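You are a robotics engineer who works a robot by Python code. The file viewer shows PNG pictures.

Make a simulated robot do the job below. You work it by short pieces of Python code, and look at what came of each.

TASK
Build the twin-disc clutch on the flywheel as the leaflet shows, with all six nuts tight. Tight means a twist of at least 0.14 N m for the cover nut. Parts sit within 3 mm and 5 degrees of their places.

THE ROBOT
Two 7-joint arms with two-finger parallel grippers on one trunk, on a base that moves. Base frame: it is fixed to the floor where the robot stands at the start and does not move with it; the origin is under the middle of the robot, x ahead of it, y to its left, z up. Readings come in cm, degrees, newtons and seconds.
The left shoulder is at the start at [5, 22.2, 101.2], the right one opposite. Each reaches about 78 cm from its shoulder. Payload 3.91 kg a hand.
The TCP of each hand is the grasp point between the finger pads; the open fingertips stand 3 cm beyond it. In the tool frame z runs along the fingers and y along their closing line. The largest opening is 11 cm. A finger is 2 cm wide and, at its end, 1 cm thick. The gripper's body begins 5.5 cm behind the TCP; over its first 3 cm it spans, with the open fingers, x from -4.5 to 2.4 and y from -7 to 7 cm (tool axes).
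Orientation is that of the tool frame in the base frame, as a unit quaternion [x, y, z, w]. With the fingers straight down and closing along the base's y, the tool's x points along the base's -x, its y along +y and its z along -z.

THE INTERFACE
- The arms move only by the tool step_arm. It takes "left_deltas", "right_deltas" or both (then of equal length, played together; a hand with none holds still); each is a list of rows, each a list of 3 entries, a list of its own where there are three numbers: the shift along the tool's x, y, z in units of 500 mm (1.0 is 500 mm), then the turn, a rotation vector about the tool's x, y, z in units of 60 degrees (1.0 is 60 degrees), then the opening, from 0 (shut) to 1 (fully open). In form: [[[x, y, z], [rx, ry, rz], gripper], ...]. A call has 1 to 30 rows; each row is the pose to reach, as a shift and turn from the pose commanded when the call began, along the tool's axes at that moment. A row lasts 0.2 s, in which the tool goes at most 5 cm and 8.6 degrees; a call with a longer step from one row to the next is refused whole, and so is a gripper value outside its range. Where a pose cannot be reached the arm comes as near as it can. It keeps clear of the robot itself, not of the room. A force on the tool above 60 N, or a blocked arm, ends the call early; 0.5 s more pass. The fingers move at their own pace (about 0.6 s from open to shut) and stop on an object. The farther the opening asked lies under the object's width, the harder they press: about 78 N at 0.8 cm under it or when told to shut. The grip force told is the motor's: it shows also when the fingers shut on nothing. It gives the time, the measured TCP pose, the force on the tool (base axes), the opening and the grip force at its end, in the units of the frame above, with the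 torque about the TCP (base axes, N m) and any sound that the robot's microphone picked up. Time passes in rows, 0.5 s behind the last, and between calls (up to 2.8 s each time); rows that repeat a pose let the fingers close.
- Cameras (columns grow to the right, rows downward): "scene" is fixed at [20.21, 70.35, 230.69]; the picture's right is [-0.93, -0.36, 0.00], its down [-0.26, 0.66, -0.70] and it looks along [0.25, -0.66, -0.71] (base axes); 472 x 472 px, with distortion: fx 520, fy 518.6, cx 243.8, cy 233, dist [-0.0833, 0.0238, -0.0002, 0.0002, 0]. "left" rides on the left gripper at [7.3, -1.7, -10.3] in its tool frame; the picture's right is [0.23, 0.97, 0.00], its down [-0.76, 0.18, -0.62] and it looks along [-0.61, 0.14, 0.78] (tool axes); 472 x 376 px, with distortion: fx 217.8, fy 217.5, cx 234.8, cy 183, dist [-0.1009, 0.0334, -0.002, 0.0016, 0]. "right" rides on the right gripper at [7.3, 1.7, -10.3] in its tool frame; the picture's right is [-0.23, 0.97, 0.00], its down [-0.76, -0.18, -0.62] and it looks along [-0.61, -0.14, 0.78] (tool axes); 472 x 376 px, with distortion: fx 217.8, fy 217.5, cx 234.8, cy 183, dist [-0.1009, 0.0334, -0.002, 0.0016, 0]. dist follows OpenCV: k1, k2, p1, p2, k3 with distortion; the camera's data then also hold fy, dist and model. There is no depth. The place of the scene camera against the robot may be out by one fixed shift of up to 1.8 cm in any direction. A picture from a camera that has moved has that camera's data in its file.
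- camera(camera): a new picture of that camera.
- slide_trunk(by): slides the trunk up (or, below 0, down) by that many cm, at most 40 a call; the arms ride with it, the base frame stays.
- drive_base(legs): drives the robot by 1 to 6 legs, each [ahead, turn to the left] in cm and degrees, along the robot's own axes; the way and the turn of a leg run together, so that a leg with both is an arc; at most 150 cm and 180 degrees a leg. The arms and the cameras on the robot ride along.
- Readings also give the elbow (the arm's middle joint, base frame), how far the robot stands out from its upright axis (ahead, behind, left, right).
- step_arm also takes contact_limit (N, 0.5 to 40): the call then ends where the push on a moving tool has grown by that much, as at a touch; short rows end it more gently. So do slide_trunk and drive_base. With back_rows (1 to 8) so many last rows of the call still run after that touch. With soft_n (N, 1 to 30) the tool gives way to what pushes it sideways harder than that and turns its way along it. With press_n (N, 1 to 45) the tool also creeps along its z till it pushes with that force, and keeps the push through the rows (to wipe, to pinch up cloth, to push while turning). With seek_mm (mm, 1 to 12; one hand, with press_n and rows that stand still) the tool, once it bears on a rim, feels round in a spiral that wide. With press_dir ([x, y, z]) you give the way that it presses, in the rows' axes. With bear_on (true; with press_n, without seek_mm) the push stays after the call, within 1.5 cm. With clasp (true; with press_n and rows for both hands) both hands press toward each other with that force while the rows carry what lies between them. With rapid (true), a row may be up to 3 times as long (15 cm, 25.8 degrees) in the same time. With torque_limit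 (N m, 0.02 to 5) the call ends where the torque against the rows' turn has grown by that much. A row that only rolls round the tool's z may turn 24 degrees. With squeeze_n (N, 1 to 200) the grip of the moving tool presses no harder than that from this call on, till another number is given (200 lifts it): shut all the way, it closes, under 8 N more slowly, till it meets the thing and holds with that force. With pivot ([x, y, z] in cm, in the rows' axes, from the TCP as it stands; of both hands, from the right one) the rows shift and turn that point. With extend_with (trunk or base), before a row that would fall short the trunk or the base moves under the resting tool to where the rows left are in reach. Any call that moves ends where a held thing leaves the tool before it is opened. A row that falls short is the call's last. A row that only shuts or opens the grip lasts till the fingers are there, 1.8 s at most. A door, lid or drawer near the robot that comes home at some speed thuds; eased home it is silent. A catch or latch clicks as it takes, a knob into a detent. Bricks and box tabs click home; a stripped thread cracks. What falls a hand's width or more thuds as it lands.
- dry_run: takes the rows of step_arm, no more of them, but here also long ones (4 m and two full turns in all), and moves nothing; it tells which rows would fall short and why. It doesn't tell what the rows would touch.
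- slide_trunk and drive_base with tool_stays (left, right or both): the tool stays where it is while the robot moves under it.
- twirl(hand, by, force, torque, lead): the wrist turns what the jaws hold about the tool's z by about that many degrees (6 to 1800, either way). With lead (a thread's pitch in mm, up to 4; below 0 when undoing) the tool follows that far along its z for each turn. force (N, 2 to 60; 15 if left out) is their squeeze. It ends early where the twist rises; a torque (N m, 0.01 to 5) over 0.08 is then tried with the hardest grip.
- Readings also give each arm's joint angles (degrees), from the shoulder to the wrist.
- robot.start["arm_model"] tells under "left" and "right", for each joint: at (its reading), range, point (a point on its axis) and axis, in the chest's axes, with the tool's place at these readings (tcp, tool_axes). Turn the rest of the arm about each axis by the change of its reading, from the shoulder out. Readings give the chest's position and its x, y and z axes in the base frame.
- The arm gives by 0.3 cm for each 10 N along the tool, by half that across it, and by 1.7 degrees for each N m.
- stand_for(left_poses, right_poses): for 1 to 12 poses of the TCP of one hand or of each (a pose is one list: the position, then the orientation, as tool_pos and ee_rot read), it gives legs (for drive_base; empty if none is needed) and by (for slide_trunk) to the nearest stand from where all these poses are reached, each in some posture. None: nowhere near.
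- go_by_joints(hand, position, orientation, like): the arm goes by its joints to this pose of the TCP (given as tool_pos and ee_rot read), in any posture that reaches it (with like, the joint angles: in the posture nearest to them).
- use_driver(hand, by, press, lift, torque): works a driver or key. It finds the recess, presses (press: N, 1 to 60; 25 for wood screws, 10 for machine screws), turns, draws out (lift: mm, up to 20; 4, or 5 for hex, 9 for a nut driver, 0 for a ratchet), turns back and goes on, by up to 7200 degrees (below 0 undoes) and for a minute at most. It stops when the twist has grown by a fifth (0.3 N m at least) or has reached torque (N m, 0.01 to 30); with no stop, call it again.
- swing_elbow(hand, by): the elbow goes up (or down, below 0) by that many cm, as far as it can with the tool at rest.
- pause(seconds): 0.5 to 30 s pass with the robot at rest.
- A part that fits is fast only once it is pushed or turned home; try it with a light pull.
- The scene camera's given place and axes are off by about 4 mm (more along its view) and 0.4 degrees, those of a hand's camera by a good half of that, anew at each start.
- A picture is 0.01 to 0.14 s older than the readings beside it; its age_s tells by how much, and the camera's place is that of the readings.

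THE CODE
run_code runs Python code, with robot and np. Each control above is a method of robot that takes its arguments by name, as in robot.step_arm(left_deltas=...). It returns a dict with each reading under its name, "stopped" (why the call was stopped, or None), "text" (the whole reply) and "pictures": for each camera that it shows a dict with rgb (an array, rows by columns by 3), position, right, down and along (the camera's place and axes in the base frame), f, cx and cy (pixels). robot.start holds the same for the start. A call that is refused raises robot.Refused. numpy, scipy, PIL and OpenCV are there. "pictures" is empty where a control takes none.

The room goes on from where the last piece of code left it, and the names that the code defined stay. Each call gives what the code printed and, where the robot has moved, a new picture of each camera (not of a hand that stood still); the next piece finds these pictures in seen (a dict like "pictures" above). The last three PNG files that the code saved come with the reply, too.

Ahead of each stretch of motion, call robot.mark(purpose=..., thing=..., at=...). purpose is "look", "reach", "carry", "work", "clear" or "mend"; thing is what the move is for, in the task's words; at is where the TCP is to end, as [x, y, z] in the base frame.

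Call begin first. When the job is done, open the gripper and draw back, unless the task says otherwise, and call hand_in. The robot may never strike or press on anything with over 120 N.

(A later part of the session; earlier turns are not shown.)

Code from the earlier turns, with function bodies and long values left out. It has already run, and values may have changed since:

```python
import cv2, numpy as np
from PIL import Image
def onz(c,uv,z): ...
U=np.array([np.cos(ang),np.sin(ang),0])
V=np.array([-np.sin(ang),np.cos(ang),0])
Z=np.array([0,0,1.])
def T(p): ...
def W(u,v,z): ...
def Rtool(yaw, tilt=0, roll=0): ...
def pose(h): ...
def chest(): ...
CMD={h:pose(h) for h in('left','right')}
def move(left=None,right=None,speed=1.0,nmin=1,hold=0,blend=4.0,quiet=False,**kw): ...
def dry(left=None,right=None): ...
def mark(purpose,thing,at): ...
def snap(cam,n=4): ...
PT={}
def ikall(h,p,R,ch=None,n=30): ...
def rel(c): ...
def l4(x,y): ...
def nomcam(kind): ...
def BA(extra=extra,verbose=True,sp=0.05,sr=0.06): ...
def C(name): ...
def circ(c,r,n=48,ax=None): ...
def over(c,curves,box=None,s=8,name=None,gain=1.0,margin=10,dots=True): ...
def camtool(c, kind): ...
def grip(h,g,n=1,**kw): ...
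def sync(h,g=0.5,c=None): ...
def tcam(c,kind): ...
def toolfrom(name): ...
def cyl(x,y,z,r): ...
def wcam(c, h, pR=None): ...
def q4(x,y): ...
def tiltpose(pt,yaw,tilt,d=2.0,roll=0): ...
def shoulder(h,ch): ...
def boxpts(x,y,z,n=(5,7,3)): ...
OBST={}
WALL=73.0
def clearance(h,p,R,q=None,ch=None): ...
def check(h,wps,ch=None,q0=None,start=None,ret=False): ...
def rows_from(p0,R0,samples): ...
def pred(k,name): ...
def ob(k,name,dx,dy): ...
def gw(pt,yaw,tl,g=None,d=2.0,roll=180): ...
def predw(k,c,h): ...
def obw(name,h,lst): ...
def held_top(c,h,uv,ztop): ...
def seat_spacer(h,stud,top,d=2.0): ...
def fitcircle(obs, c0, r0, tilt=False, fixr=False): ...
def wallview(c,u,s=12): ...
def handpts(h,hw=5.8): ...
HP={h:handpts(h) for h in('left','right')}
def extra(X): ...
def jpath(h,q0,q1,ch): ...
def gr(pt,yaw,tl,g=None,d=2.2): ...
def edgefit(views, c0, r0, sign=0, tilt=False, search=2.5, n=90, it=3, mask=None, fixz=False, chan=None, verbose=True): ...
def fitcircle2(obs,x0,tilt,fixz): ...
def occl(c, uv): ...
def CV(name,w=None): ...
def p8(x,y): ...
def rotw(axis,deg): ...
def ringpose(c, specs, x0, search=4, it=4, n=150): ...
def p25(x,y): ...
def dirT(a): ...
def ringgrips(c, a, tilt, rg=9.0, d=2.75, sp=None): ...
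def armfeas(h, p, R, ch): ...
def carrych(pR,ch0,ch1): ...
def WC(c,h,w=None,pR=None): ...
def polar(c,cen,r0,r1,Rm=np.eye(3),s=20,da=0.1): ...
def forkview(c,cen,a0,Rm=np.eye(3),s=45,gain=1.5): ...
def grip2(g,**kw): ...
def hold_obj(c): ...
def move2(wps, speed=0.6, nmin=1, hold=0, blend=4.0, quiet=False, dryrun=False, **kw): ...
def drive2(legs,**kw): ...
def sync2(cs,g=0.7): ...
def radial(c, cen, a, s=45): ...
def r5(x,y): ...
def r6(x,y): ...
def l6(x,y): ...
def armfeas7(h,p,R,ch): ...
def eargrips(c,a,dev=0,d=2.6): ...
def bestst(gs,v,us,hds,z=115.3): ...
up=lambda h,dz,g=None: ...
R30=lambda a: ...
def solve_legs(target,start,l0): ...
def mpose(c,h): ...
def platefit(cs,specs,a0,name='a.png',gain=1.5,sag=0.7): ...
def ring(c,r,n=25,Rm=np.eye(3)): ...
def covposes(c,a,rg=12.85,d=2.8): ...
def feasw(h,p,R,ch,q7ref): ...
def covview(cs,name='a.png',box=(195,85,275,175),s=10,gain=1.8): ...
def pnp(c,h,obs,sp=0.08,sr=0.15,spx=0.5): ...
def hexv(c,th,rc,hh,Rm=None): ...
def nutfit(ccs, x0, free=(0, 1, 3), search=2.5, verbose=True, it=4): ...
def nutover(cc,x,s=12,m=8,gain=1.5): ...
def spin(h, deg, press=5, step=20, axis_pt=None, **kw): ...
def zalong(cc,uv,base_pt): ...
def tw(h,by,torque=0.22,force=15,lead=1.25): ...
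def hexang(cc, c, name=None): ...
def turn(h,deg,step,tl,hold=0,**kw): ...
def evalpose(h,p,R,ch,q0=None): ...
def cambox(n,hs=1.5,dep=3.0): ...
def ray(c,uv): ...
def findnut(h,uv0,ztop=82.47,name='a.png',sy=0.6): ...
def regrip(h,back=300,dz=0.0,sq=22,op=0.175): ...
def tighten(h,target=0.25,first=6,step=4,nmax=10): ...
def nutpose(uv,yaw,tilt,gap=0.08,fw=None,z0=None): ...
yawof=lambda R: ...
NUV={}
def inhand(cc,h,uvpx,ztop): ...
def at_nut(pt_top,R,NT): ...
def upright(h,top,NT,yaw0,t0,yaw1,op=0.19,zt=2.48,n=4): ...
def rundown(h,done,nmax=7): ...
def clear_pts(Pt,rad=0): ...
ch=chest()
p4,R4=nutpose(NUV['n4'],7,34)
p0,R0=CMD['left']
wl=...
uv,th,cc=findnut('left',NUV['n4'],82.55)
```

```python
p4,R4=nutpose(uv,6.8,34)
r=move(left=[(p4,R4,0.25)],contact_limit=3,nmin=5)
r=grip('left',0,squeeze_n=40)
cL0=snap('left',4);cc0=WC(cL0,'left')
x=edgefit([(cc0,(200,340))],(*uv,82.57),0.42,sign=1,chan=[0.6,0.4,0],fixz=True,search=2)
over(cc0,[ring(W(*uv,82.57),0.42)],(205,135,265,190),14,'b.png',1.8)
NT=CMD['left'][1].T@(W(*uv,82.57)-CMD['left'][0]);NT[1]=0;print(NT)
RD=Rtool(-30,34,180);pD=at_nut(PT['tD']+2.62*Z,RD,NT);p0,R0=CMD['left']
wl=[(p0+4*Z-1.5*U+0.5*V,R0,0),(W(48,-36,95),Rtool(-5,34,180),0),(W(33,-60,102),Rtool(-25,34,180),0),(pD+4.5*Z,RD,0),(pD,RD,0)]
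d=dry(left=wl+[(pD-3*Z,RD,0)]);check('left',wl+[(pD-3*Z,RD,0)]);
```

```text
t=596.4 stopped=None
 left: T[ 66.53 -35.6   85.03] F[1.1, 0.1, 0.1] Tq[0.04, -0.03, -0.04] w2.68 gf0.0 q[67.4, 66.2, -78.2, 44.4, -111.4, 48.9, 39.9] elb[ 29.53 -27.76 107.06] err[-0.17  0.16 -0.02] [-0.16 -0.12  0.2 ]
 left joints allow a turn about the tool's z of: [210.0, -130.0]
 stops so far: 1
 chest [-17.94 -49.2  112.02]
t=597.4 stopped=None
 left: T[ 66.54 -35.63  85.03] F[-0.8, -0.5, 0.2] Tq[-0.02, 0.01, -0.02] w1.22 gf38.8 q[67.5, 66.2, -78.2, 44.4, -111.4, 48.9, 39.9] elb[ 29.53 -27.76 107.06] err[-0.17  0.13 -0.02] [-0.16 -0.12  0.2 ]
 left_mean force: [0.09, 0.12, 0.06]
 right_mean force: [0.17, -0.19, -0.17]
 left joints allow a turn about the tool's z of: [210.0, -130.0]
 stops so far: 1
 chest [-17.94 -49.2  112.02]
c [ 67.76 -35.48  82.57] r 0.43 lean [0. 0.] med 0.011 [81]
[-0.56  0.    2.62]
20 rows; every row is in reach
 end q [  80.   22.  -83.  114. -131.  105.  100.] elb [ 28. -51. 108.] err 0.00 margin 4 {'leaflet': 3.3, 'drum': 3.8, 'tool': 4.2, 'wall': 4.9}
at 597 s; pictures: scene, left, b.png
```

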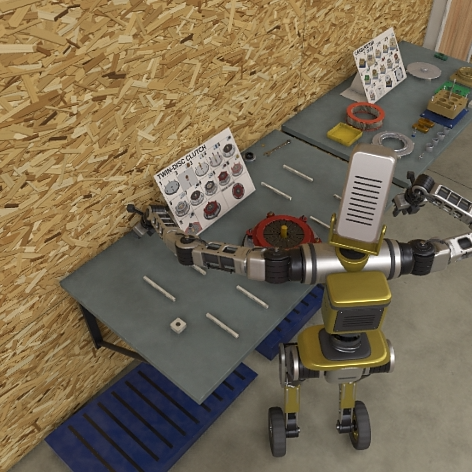

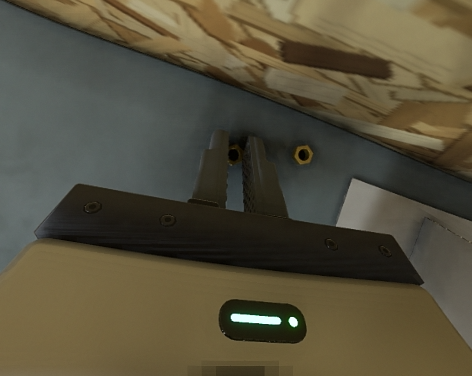

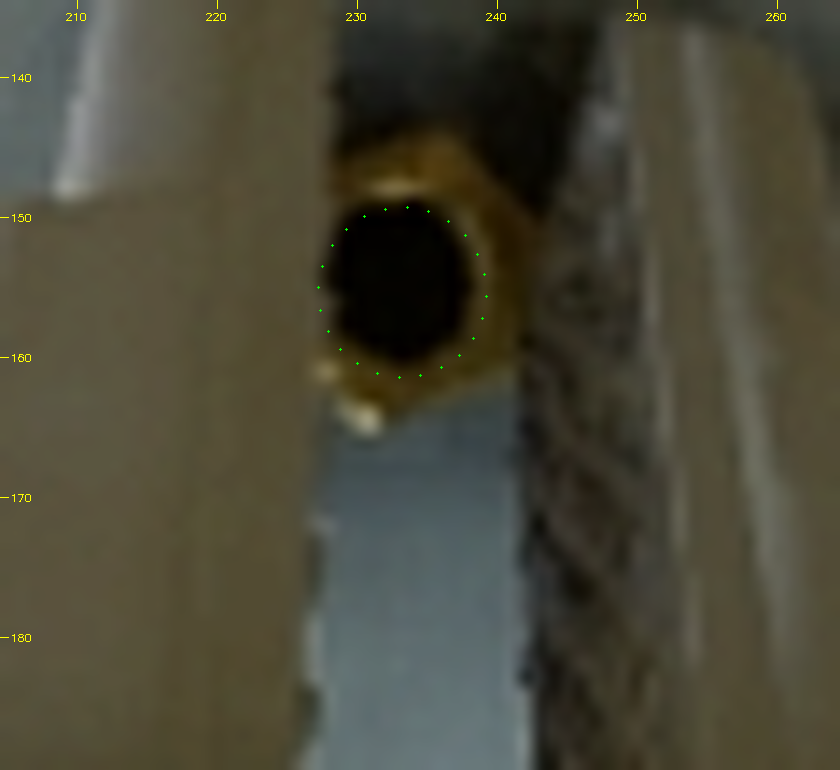

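```python
NT=inhand(cc0,'left',(233.2,154.5),82.57);NT[1]=0;print(NT)
RD=Rtool(-45,34,180);pD=at_nut(PT['tD']+2.62*Z,RD,NT)
wl=[(p0+4*Z-1.5*U+0.5*V,R0,0),(W(48,-36,95),Rtool(-10,34,180),0),(W(33,-60,102),Rtool(-40,34,180),0),(pD+4.2*Z,RD,0),(pD,RD,0)]
d=dry(left=wl+[(pD-3*Z,RD,0)]);check('left',wl+[(pD-3*Z,RD,0)])
if 'every row' in d['text']:
    mark('carry','fourth nut',pD-2.9*Z)
    r=move(left=wl,blend=3.0)
    cL=snap('left',5);sync('left',0.5,cL);cc=WC(cL,'left')
    over(cc,[ring(PT['tD'],0.38),ring(CMD['left'][0]+CMD['left'][1]@NT,0.42),ring(PT['tD']-1.5*Z,1.5)],(205,130,265,185),14,'a.png',1.8)
```

```text
[-0.51  0.    2.65]
20 rows; every row is in reach
 end q [  79.   28.  -82.  119. -131.   96.   86.] elb [ 29. -48. 107.] err 0.00 margin 14 {'tool': 2.2, 'leaflet': 3.3, 'drum': 3.8, 'wall': 4.9}
t=601.8 stopped=None
 left: T[ 17.55 -76.8   97.8 ] F[0.3, -0.4, 0.3] Tq[0.02, 0.0, 0.0] w1.22 gf39.4 q[82.7, 27.9, -79.3, 119.1, -126.8, 98.0, 85.5] elb[ 29.06 -48.06 108.65] err[-0.13  0.05 -0.06] [-0.44  0.31 -0.11]
 left joints allow a turn about the tool's z of: [280.0, -100.0]
 stops so far: 1
 chest [-17.93 -49.2  111.94]
at 602 s; pictures: scene, left, a.png
```

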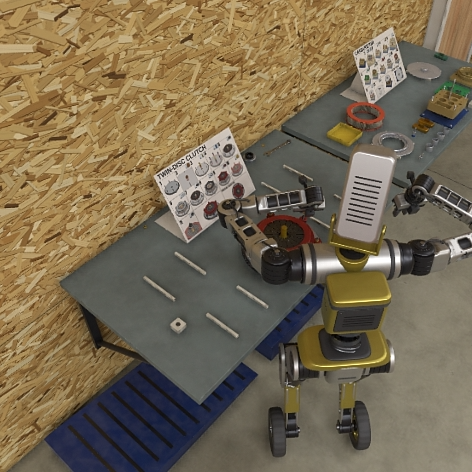

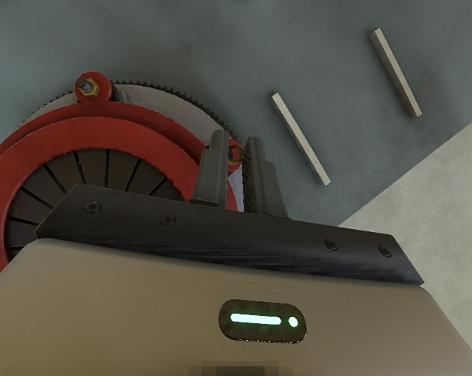

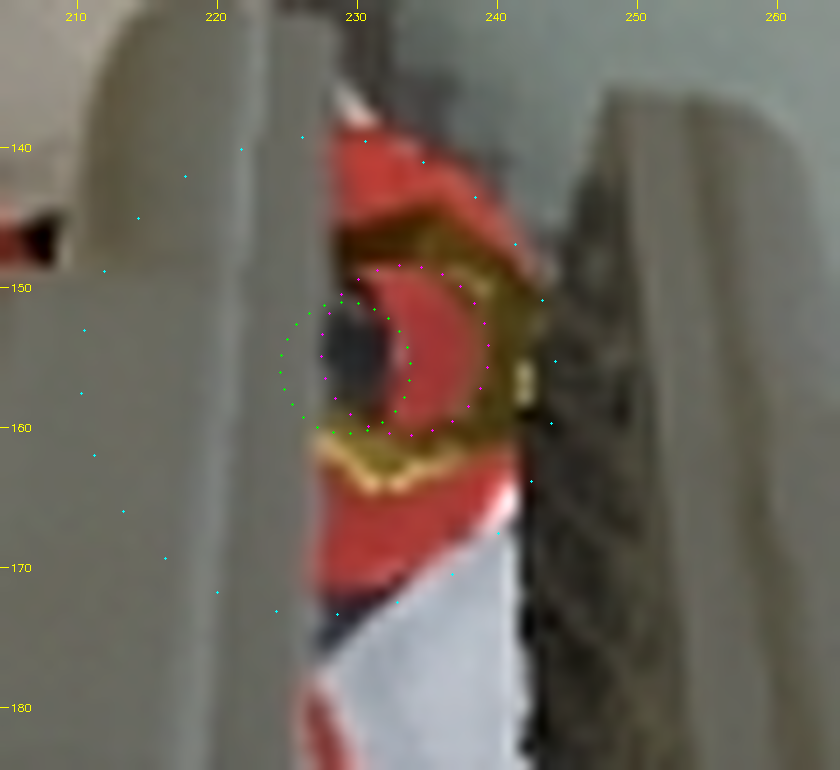

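```python
def slide_on(h,cc,stpx,NT,R):
    st=onz(cc,stpx,92.78);nu=CMD[h][0]+CMD[h][1]@NT;print('stud',T(st),'nut',T(nu))
    p1=CMD[h][0]+(st-nu)*[1,1,0]+(93.7-nu[2])*Z
    r=move(**{h:[(p1,R,0),(p1-1.5*Z,R,0)]},contact_limit=3,nmin=7,blend=0.3,quiet=True)
    top=CMD[h][0]+CMD[h][1]@NT;print('nut top',T(top),r['stopped'],r[h+'_wrist_force']);return top,st
top,st=slide_on('left',cc,(228.5,154.7),NT,RD)
if top[2]<92.8:
    top=(top+st+PT['tD'])/3*[1,1,0]+92.56*Z
    mark('work','fourth nut',top+2*Z)
    r=grip('left',0.19)
    r=move(left=upright('left',top,NT,-45,34,15),blend=1.0)
cL=snap('left',4);cc=WC(cL,'left')
over(cc,[ring(PT['tD'],0.38),ring(top,0.42),hexv(top,15,0.75,0)[:6]],(205,120,265,175),14,'a.png',1.8);
```

```text
stud [ 18.55 -77.56  92.78] nut [ 18.42 -77.57  95.34]
nut top [ 18.42 -77.51  92.44] stopped in row 7 (left hand): the force on the tool changed by as much as was asked; the commanded pose now lies on the row's line, as far along as the tool got [-0.4, 0.0, 0.6]
t=604.5 stopped=None
 left: T[ 17.78 -76.73  95.01] F[-0.2, 0.6, 0.1] Tq[-0.03, 0.03, -0.01] w2.1 gf0.0 q[80.1, 28.4, -82.8, 118.7, -130.4, 95.4, 86.7] elb[ 29.45 -47.78 107.83] err[0.11 0.   0.08] [-0.14  0.03  0.51]
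 left_mean force: [-1.03, -0.43, -0.31]
 right_mean force: [0.03, -0.06, -0.17]
 left joints allow a turn about the tool's z of: [280.0, -110.0]
 stops so far: 1
 chest [-17.87 -49.19 112.21]
t=607.1 stopped=None
 left: T[ 18.74 -77.59  94.93] F[0.9, -0.7, -1.8] Tq[0.01, 0.01, 0.0] w2.1 gf0.1 q[82.2, 22.2, -76.5, 91.4, -97.2, 100.5, 128.7] elb[ 28.15 -50.49 108.57] err[ 0.25 -0.13 -0.11] [-0.23  0.01  0.6 ]
 left joints allow a turn about the tool's z of: [300.0, -40.0]
 stops so far: 1
 chest [-17.87 -49.19 112.27]
at 607 s; pictures: scene, left, a.png
```

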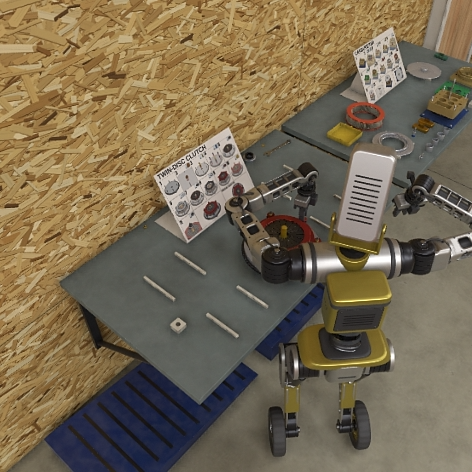

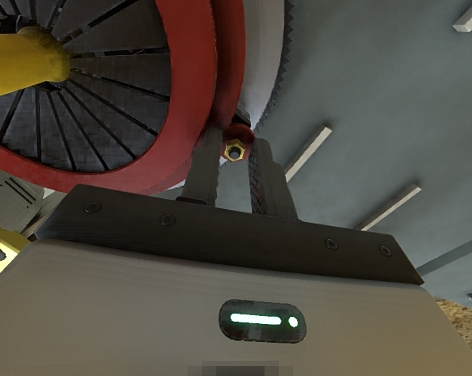

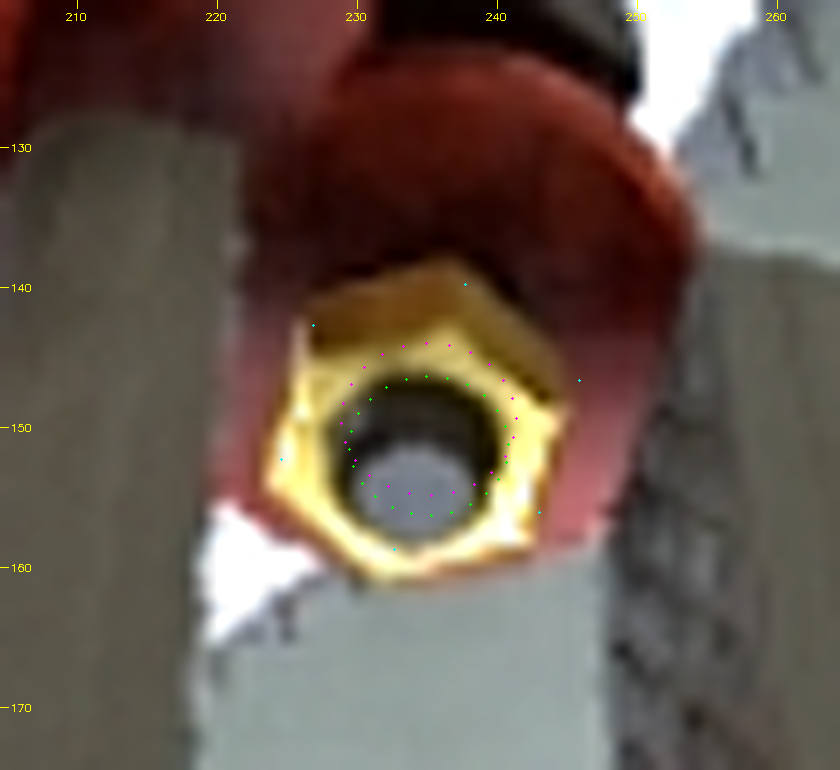

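```python
def centre_on(h,c,stpx):
    pR=mpose(c,h);c2=wcam(c,h,pR);st=onz(c2,stpx,92.78);d=(st-pR[0])*[1,1,0];print('shift',T(CMD[h][0]+d)-T(CMD[h][0]),'tcp',T(pR[0]))
    CMD[h]=pR;return d
d=centre_on('left',cL,(234.1,154.6))
r=move(left=[(CMD['left'][0]+d,CMD['left'][1],0.19)],quiet=True)
r=grip('left',0,squeeze_n=35)
r=spin('left',280,5,step=23.4)
r=rundown('left',280)
cL=snap('left',4);cc=WC(cL,'left')
over(cc,[ring(PT['tD'],0.38)],(205,120,265,175),14,'a.png',2.2);
```

```text
shift [-0.25 -0.07  0.  ] tcp [ 18.72 -77.5   95.01]
t=608.9 stopped=None
 left: T[ 18.36 -77.57  95.12] F[0.6, -0.1, -0.3] Tq[-0.01, 0.02, 0.02] w1.21 gf28.2 q[82.3, 21.9, -76.5, 91.5, -97.2, 100.6, 129.1] elb[ 27.72 -50.82 109.01] err[-0.11  0.04  0.11] [-0.   -0.17 -0.19]
 left_mean force: [-0.09, 0.24, 0.05]
 right_mean force: [0.22, 0.07, 0.19]
 left joints allow a turn about the tool's z of: [300.0, -40.0]
 stops so far: 1
 chest [-17.89 -49.2  112.27]
t=612.6 stopped=None
 left: T[ 18.4  -77.61  95.02] F[0.4, -1.1, 3.9] Tq[-0.09, -0.07, 0.0] w1.21 gf29.5 q[87.0, 22.6, -83.0, 91.3, -92.9, 95.9, -150.7] elb[ 28.29 -50.59 110.91] err[0. 0. 0.] [0. 0. 0.]
 left joints allow a turn about the tool's z of: [20.0, -320.0]
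 stops so far: 1
 chest [-17.88 -49.19 112.27]
regrip w 1.24 gf 17.5 Tq [-0.01, -0.01, -0.02] F [-0.2, -1.1, 0.2] T [ 18.35 -77.67  94.6 ] J7 148.8 None
turned 299.6 Tq [-0.02, 0.02, 0.01] F [3.2, -0.5, -0.2] w 1.24 T [ 18.37 -77.57  94.52] J7 -150.8 None
regrip w 1.25 gf 16.7 Tq [-0.01, 0.03, 0.02] F [0.2, -1.4, -1.3] T [ 18.4  -77.62  94.6 ] J7 148.5 None
turned 299.5 Tq [-0.05, 0.0, 0.05] F [2.1, -1.5, 0.7] w 1.25 T [ 18.46 -77.54  94.54] J7 -151.0 None
regrip w 1.25 gf 15.8 Tq [0.05, -0.06, -0.01] F [2.3, 0.6, -0.4] T [ 18.43 -77.53  94.52] J7 148.7 None
turned 299.4 Tq [0.0, -0.03, 0.02] F [3.1, -1.3, 0.3] w 1.25 T [ 18.3  -77.64  94.45] J7 -150.7 None
regrip w 1.25 gf 15.5 Tq [0.04, 0.03, 0.02] F [-0.1, -1.4, -0.5] T [ 18.5  -77.59  94.56] J7 148.6 None
turned 273.8 Tq [0.02, 0.02, 0.09] F [0.9, -0.6, 0.0] w 1.24 T [ 18.49 -77.56  94.48] J7 -125.2 stopped in row 17 (left hand): the torque grew by the amount asked; the commanded pose is now the measured one
at 643 s; pictures: scene, left, a.png
```

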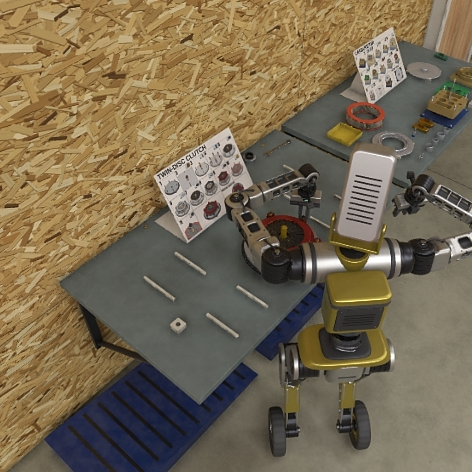

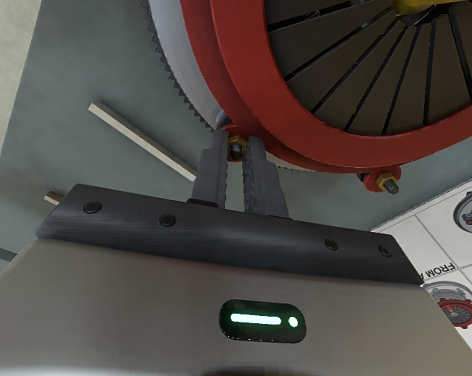

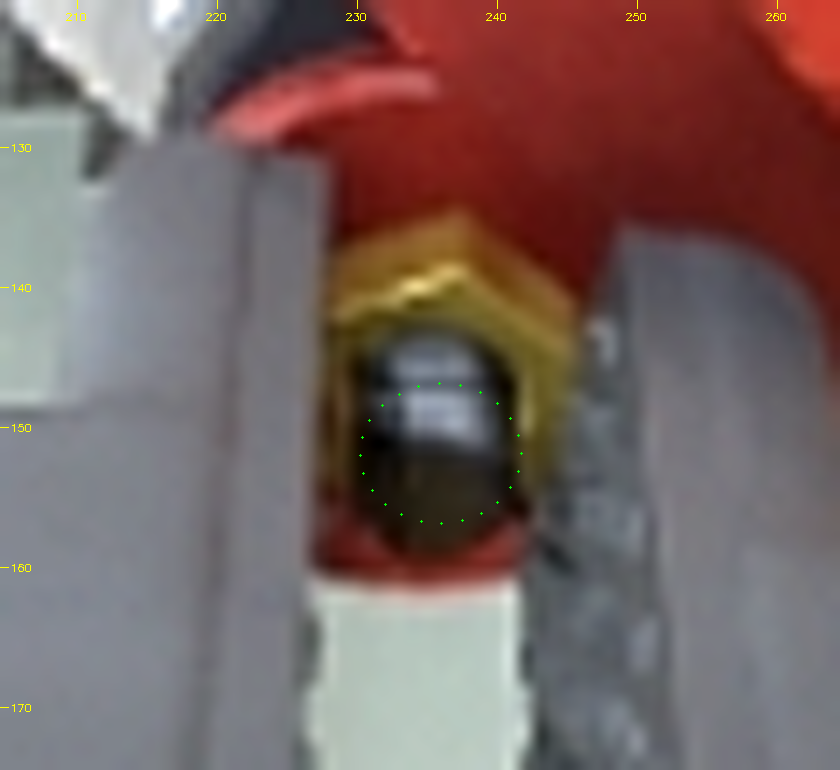

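```python
r=grip('left',0,squeeze_n=200)
r=tighten('left',first=6)
if r['left_torque'][2]>=0.25:
    mark('clear','fourth nut',CMD['left'][0])
    r=grip('left',0.19);CMD['left']=(pose('left')[0],CMD['left'][1])
    print(yawof(CMD['left'][1]))
    p5,R5=nutpose(NUV['n5'],-14,39)
    p0,R0=CMD['left']
    wl=[(p0+6*Z,R0,None),(W(34,-60,100),Rtool(-160,3,180),0.25),(W(47,-39,97),Rtool(-80,18,180),None),(W(61,-36,92),Rtool(-20,37,180),None),(p5+3.2*Z,R5,0.25)]
    d=dry(left=wl+[(p5,R5,0.25)]);check('left',wl+[(p5,R5,0.25)])
```

```text
t=643.2 stopped=None
 left: T[ 18.5  -77.56  94.48] F[0.4, 0.7, 0.2] Tq[-0.08, -0.01, 0.2] w1.17 gf74.4 q[86.3, 22.7, -82.9, 91.5, -93.7, 95.8, -125.3] elb[ 28.14 -50.46 110.57] err[ 0.11  0.01 -0.39] [ 0.07  0.09 -0.  ]
 left_mean force: [0.43, 0.35, -0.03]
 right_mean force: [-0.13, 0.06, -0.08]
 left joints allow a turn about the tool's z of: [40.0, -300.0]
 stops so far: 1
 chest [-17.88 -49.19 112.27]
turned 5.3 Tq [-0.14, 0.03, 0.3] F [-1.5, 0.0, -0.3] w 1.17 T [ 18.5  -77.55  94.48] J7 -130.6 None
t=644.7 stopped=None
 left: T[ 18.5  -77.55  94.48] F[-0.5, 0.3, 0.5] Tq[0.04, 0.01, 0.0] w2.09 gf0.0 q[86.3, 22.9, -82.9, 91.8, -93.7, 95.5, -131.1] elb[ 28.43 -50.49 110.77] err[ 0.11  0.02 -0.39] [-0.27  0.25 -0.02]
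 left_mean force: [0.53, 0.49, 0.31]
 right_mean force: [0.13, 0.13, -0.21]
 left joints allow a turn about the tool's z of: [40.0, -300.0]
 stops so far: 1
 chest [-17.88 -49.19 112.27]
114.86991818139137
36 rows; every row is in reach
 end q [ 70.  63. -85.  38. -92.  36.  10.] elb [ 30. -30. 107.] err 0.00 margin 13 {'leaflet': 2.3, 'wall': 3.7, 'table': 4.4, 'drum': 9.8}
at 645 s; pictures: scene, left
```

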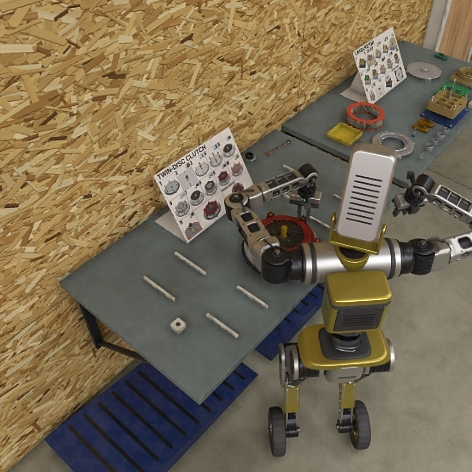

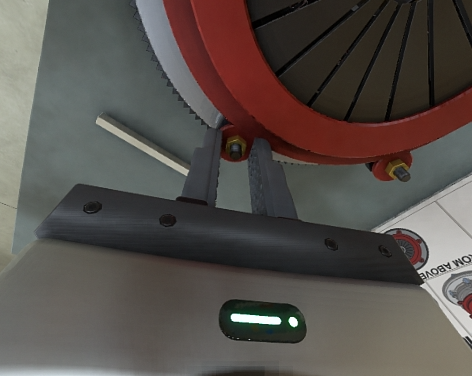

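```python
p5,R5=nutpose(NUV['n5'],-17,39)
wl=[(p0+6*Z,R0,None),(W(34,-60,100),Rtool(-160,3,180),0.25),(W(47,-39,97),Rtool(-80,18,180),None),(W(61,-35.5,92),Rtool(-22,37,180),None),(p5+3.2*Z,R5,0.25)]
d=dry(left=wl+[(p5,R5,0.25)]);check('left',wl+[(p5,R5,0.25)])
if 'every row' in d['text']:
    mark('reach','fifth nut',p5)
    r=move(left=wl)
    uv,th,cc=findnut('left',NUV['n5'],82.55)
```

```text
36 rows; every row is in reach
 end q [ 70.  63. -85.  37. -87.  36.   3.] elb [ 30. -30. 107.] err 0.00 margin 13 {'leaflet': 2.6, 'wall': 3.5, 'table': 4.4, 'drum': 9.8}
t=652.9 stopped=None
 left: T[ 68.39 -40.28  88.16] F[-0.5, 0.6, -0.4] Tq[-0.01, 0.01, -0.01] w2.66 gf0.0 q[69.6, 65.1, -76.1, 41.3, -95.5, 41.8, 5.5] elb[ 29.6  -28.42 107.8 ] err[ 0.01 -0.21 -0.01] [ 0.06  0.17 -0.27]
 left joints allow a turn about the tool's z of: [170.0, -160.0]
 stops so far: 1
 chest [-17.89 -49.19 112.27]
c [ 69.41 -40.32  82.55] r 0.41 lean [ 0. -0.] med 0.018 [90]
corner angle (np.float64(58.562485703363855), np.float64(13.5090778296398))
at 653 s; pictures: scene, left, a.png
```

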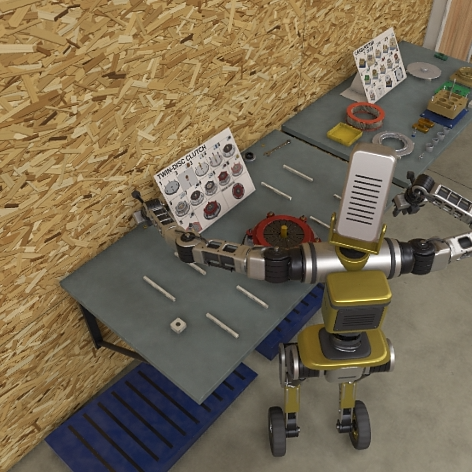

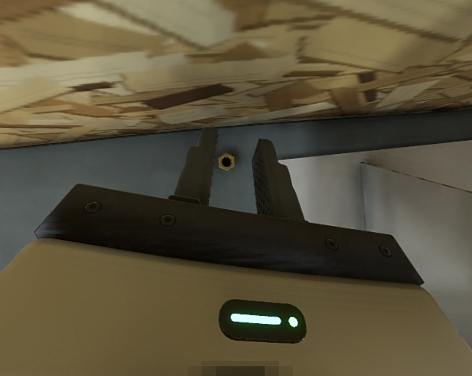

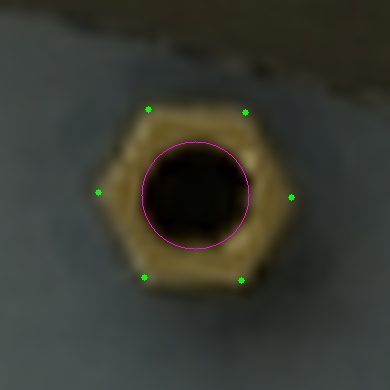

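```python
p5,R5=nutpose(uv,-16,39,gap=0.06)
r=move(left=[(p5,R5,0.25)],contact_limit=3,nmin=5)
r=grip('left',0,squeeze_n=40)
cL0=snap('left',4);cc0=WC(cL0,'left')
over(cc0,[ring(W(*uv,82.57),0.42),hexv(W(*uv,82.57),-16,0.75,0)[:6],hexv(W(*uv,82.57),-2,0.75,0)[:6]],(205,135,265,190),14,'b.png',2.2)
ch=chest()
for yaw in(-150,-120,-100,-90,0,15,30):
    R=Rtool(yaw,39,180);p=at_nut(PT['tB']-0.2*Z,R,np.array([-0.6,0,2.6]));o_=evalpose('left',p,R,ch);o2=evalpose('left',p+5*Z,R,ch)
    print(yaw,o_[0].round(),'err %.2f mg %.0f %.0f'%(o_[1],o_[2],o2[2]),o_[3],round(o_[4],1))
```

```text
t=654.7 stopped=None
 left: T[ 68.26 -40.17  84.95] F[0.6, -0.1, 0.8] Tq[-0.05, -0.04, 0.0] w2.66 gf0.3 q[65.6, 62.8, -76.0, 38.0, -94.0, 37.7, 5.2] elb[ 29.73 -29.35 106.44] err[-0.04 -0.18  0.  ] [ 0.1  -0.11 -0.2 ]
 left joints allow a turn about the tool's z of: [170.0, -160.0]
 stops so far: 1
 chest [-17.89 -49.2  112.27]
t=656.0 stopped=None
 left: T[ 68.25 -40.14  84.95] F[-0.8, 0.1, -0.1] Tq[-0.01, -0.01, 0.0] w1.2 gf35.7 q[65.6, 62.9, -76.0, 38.2, -94.0, 37.7, 5.4] elb[ 29.62 -29.48 106.09] err[-0.04 -0.15  0.  ] [ 0.03  0.03 -0.25]
 left_mean force: [-0.02, -0.12, 0.17]
 right_mean force: [0.29, 0.09, -0.11]
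 left joints allow a turn about the tool's z of: [170.0, -160.0]
 stops so far: 1
 chest [-17.88 -49.19 112.27]
-150 [ 71.  71. -71.  96. -57.  85. -82.] err 0.00 mg 30 24 fly 7.0
-120 [ 80.  84. -85. 112. -61.  61. -55.] err 0.00 mg 32 32 fly 5.9
-100 [ 85.  89. -90. 123. -76.  50. -28.] err 0.00 mg 21 21 fly 4.9
-90 [ 86.  91. -91. 128. -87.  47. -10.] err 0.00 mg 16 16 fly 4.8
0 [  80.   55.  -85.  135. -131.  112.  117.] err 0.00 mg 3 0 tool 1.6
15 [  89.   49.  -95.  128. -121.  115.  134.] err 0.00 mg 0 0 tool 2.4
30 [  96.   44. -102.  120. -110.  115.  148.] err 0.00 mg 0 0 tool 2.6
at 656 s; pictures: scene, left, b.png
```

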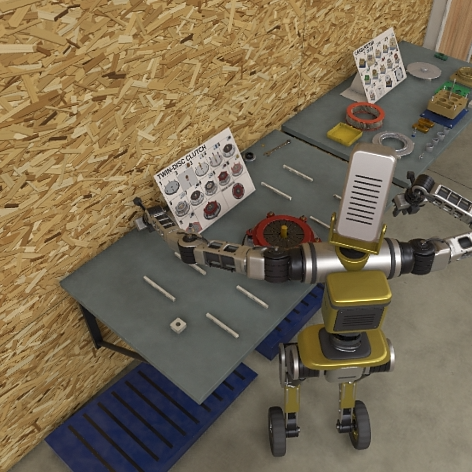

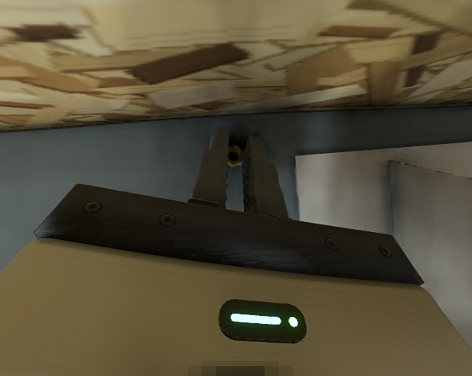

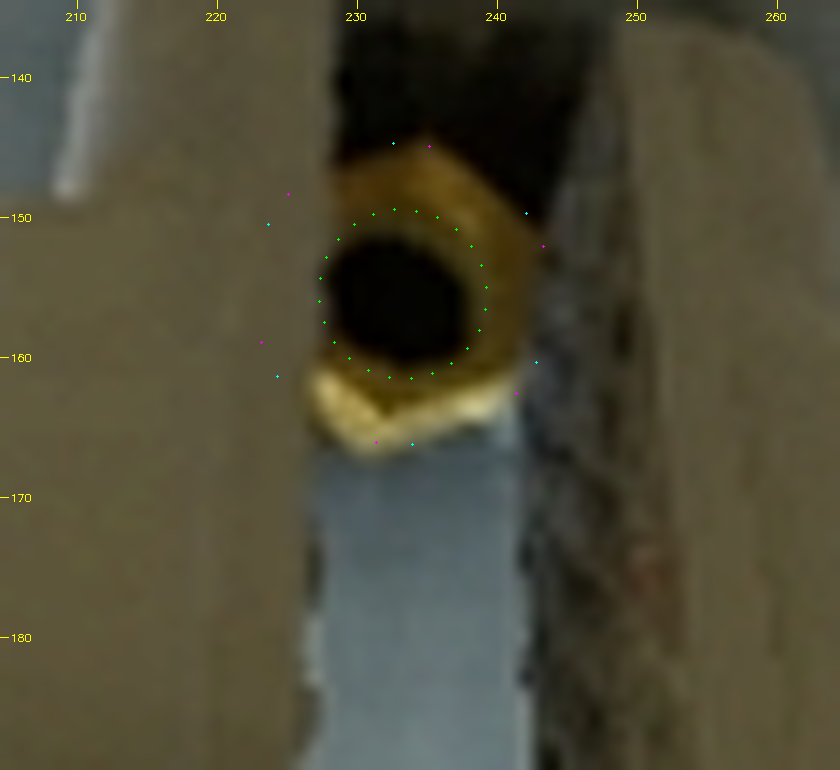

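```python
NT=inhand(cc0,'left',(233.2,154.6),82.57);NT[1]=0;print(NT)
RB_=Rtool(-110,39,180);pB=at_nut(PT['tB']+2.62*Z,RB_,NT);p0,R0=CMD['left']
wl=[(p0+3.5*Z-2*U+1.5*V,R0,0),(W(52,-35,93),Rtool(-30,39,180),0),(W(36,-50,100),Rtool(-95,39,180),0),(pB+2*Z,RB_,0),(pB,RB_,0)]
d=dry(left=wl+[(pB-3*Z,RB_,0)]);check('left',wl+[(pB-3*Z,RB_,0)])
if 'every row' in d['text']:
    mark('carry','fifth nut',pB-2.9*Z)
    r=move(left=wl,blend=3.0)
    cL=snap('left',5);sync('left',0.5,cL);cc=WC(cL,'left')
    over(cc,[ring(PT['tB'],0.38),ring(CMD['left'][0]+CMD['left'][1]@NT,0.42),ring(PT['tB']-1.5*Z,1.5)],(205,130,265,185),14,'a.png',1.8)
```

```text
[-0.51  0.    2.64]
18 rows; every row is in reach
 end q [ 73.  87. -78. 117. -68.  55. -43.] elb [ 25. -19. 112.] err 0.00 margin 26 {'leaflet': 2.7, 'wall': 4.2, 'fly': 5.2, 'table': 5.5}
t=659.8 stopped=None
 left: T[ 29.86 -57.48  97.62] F[0.4, -0.7, 0.2] Tq[-0.02, -0.01, 0.0] w1.2 gf36.0 q[71.3, 87.2, -70.0, 117.7, -65.8, 60.0, -40.5] elb[ 25.03 -18.74 111.65] err[-0.02  0.05 -0.13] [-0.14  0.33 -0.14]
 left joints allow a turn about the tool's z of: [130.0, -210.0]
 stops so far: 1
 chest [-17.86 -49.21 112.  ]
at 660 s; pictures: scene, left, a.png
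```

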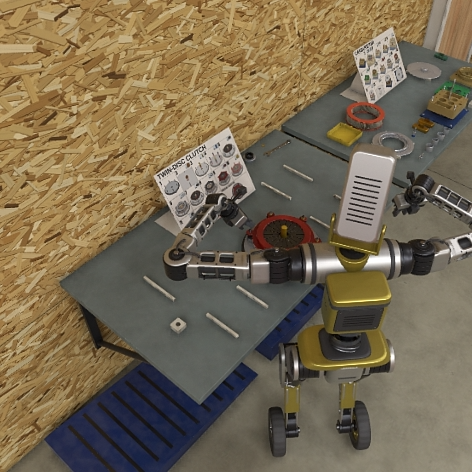

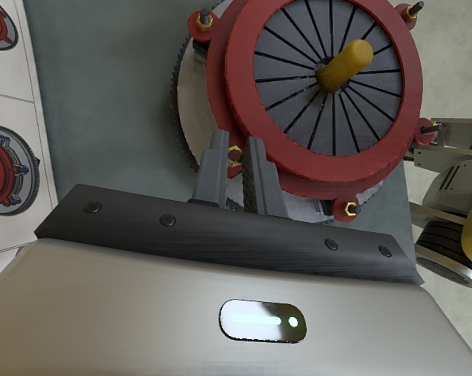

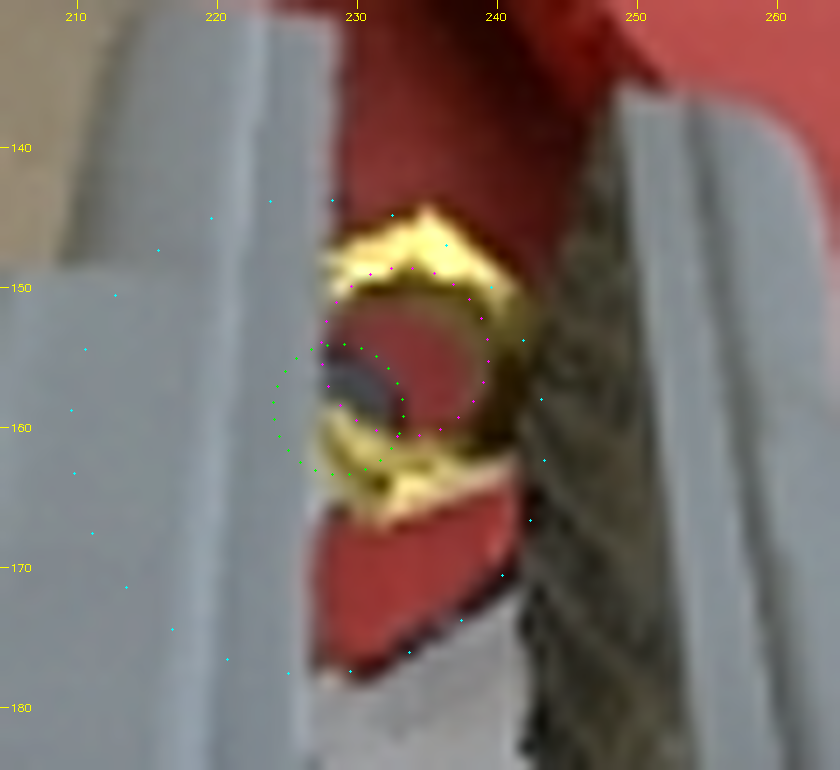

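```python
NT=inhand(cc0,'left',(233.2,154.9),82.57);NT[1]=0
top,st=slide_on('left',cc,(228.6,159.0),NT,RB_)
if top[2]<92.8:
    top=(top+st+PT['tB'])/3*[1,1,0]+92.56*Z
    mark('work','fifth nut',top+2*Z)
    r=grip('left',0.19);sync('left',0.5)
    r=move(left=upright('left',top,NT,-110,39,10),blend=1.0)
cL=snap('left',4);cc=WC(cL,'left')
over(cc,[ring(PT['tB'],0.38),ring(top,0.42),hexv(top,10,0.75,0)[:6]],(205,120,265,175),14,'a.png',1.8);
```

```text
stud [ 29.47 -58.7   92.78] nut [ 40.05 -29.59  82.6 ]
nut top [ 29.47 -58.66  92.27] None [0.0, -0.8, -0.1]
t=674.5 stopped=None
 left: T[ 19.22 -86.8  107.32] F[0.8, 0.0, 0.1] Tq[-0.02, 0.03, 0.0] w2.13 gf0.2 q[93.0, 27.2, -75.8, 87.3, -85.4, 66.9, -4.1] elb[ 29.17 -48.5  114.02] err[-0.12 -0.14  0.01] [ 0.22 -0.18 -0.19]
 left_mean force: [-0.1, -0.22, -0.08]
 right_mean force: [0.06, -0.23, 0.32]
 left joints allow a turn about the tool's z of: [160.0, -180.0]
 heard: thud
 stops so far: 1
 chest [-17.79 -49.18 112.26]
t=678.6 stopped=None
 left: T[ 29.5  -58.74  94.97] F[-0.2, 0.1, -0.6] Tq[0.01, -0.01, 0.02] w2.13 gf0.1 q[89.2, 63.5, -86.3, 113.9, -89.0, 92.8, 106.2] elb[ 30.22 -29.9  112.61] err[ 0.02 -0.06 -0.07] [0.12 0.11 0.32]
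 left joints allow a turn about the tool's z of: [270.0, -60.0]
 stops so far: 1
 chest [-17.72 -49.29 112.54]
at 679 s; pictures: scene, left, a.png
```

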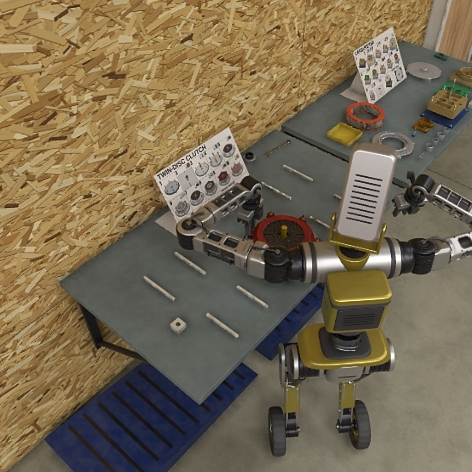

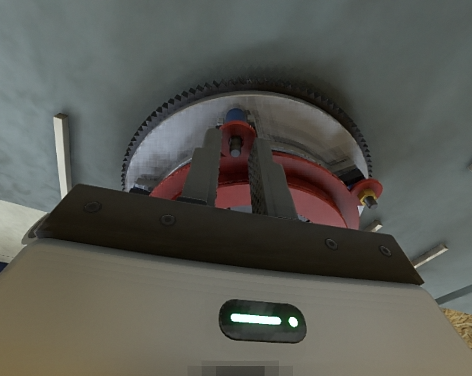

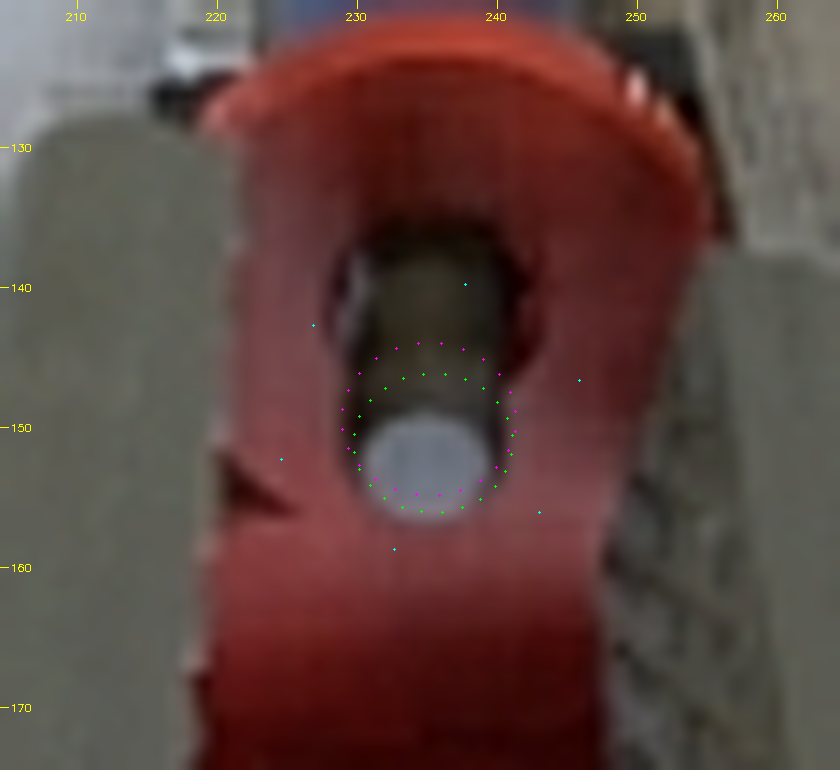

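```python
print('bad NT',NT)
for w in upright('left',top,NT,-110,39,10): print(T(w[0]),T(w[0]+3*w[1][:,2]))
cS2=snap('scene',8);cR=snap('right',4)
Image.fromarray(cv2.resize(cS2['rgb'][120:300,200:420],None,fx=6,fy=6,interpolation=cv2.INTER_CUBIC)).save('a.png')
Image.fromarray(cv2.resize(np.clip(cR['rgb']*1.5,0,255).astype(np.uint8),None,fx=3,fy=3,interpolation=cv2.INTER_CUBIC)).save('b.png')
Image.fromarray(cv2.resize(np.clip(cL['rgb']*1.3,0,255).astype(np.uint8),None,fx=3,fy=3,interpolation=cv2.INTER_CUBIC)).save('c.png')
```

```text
bad NT [-32.6    0.    -7.04]
[ 33.56 -81.94 100.44] [ 33.82 -83.39  97.82]
[ 39.83 -71.05  95.85] [ 40.47 -71.81  93.02]
[ 37.   -61.43  94.04] [ 37.47 -61.61  91.08]
[ 29.46 -58.69  95.04] [ 29.46 -58.69  92.04]
at 679 s; pictures: a.png, b.png, c.png
```

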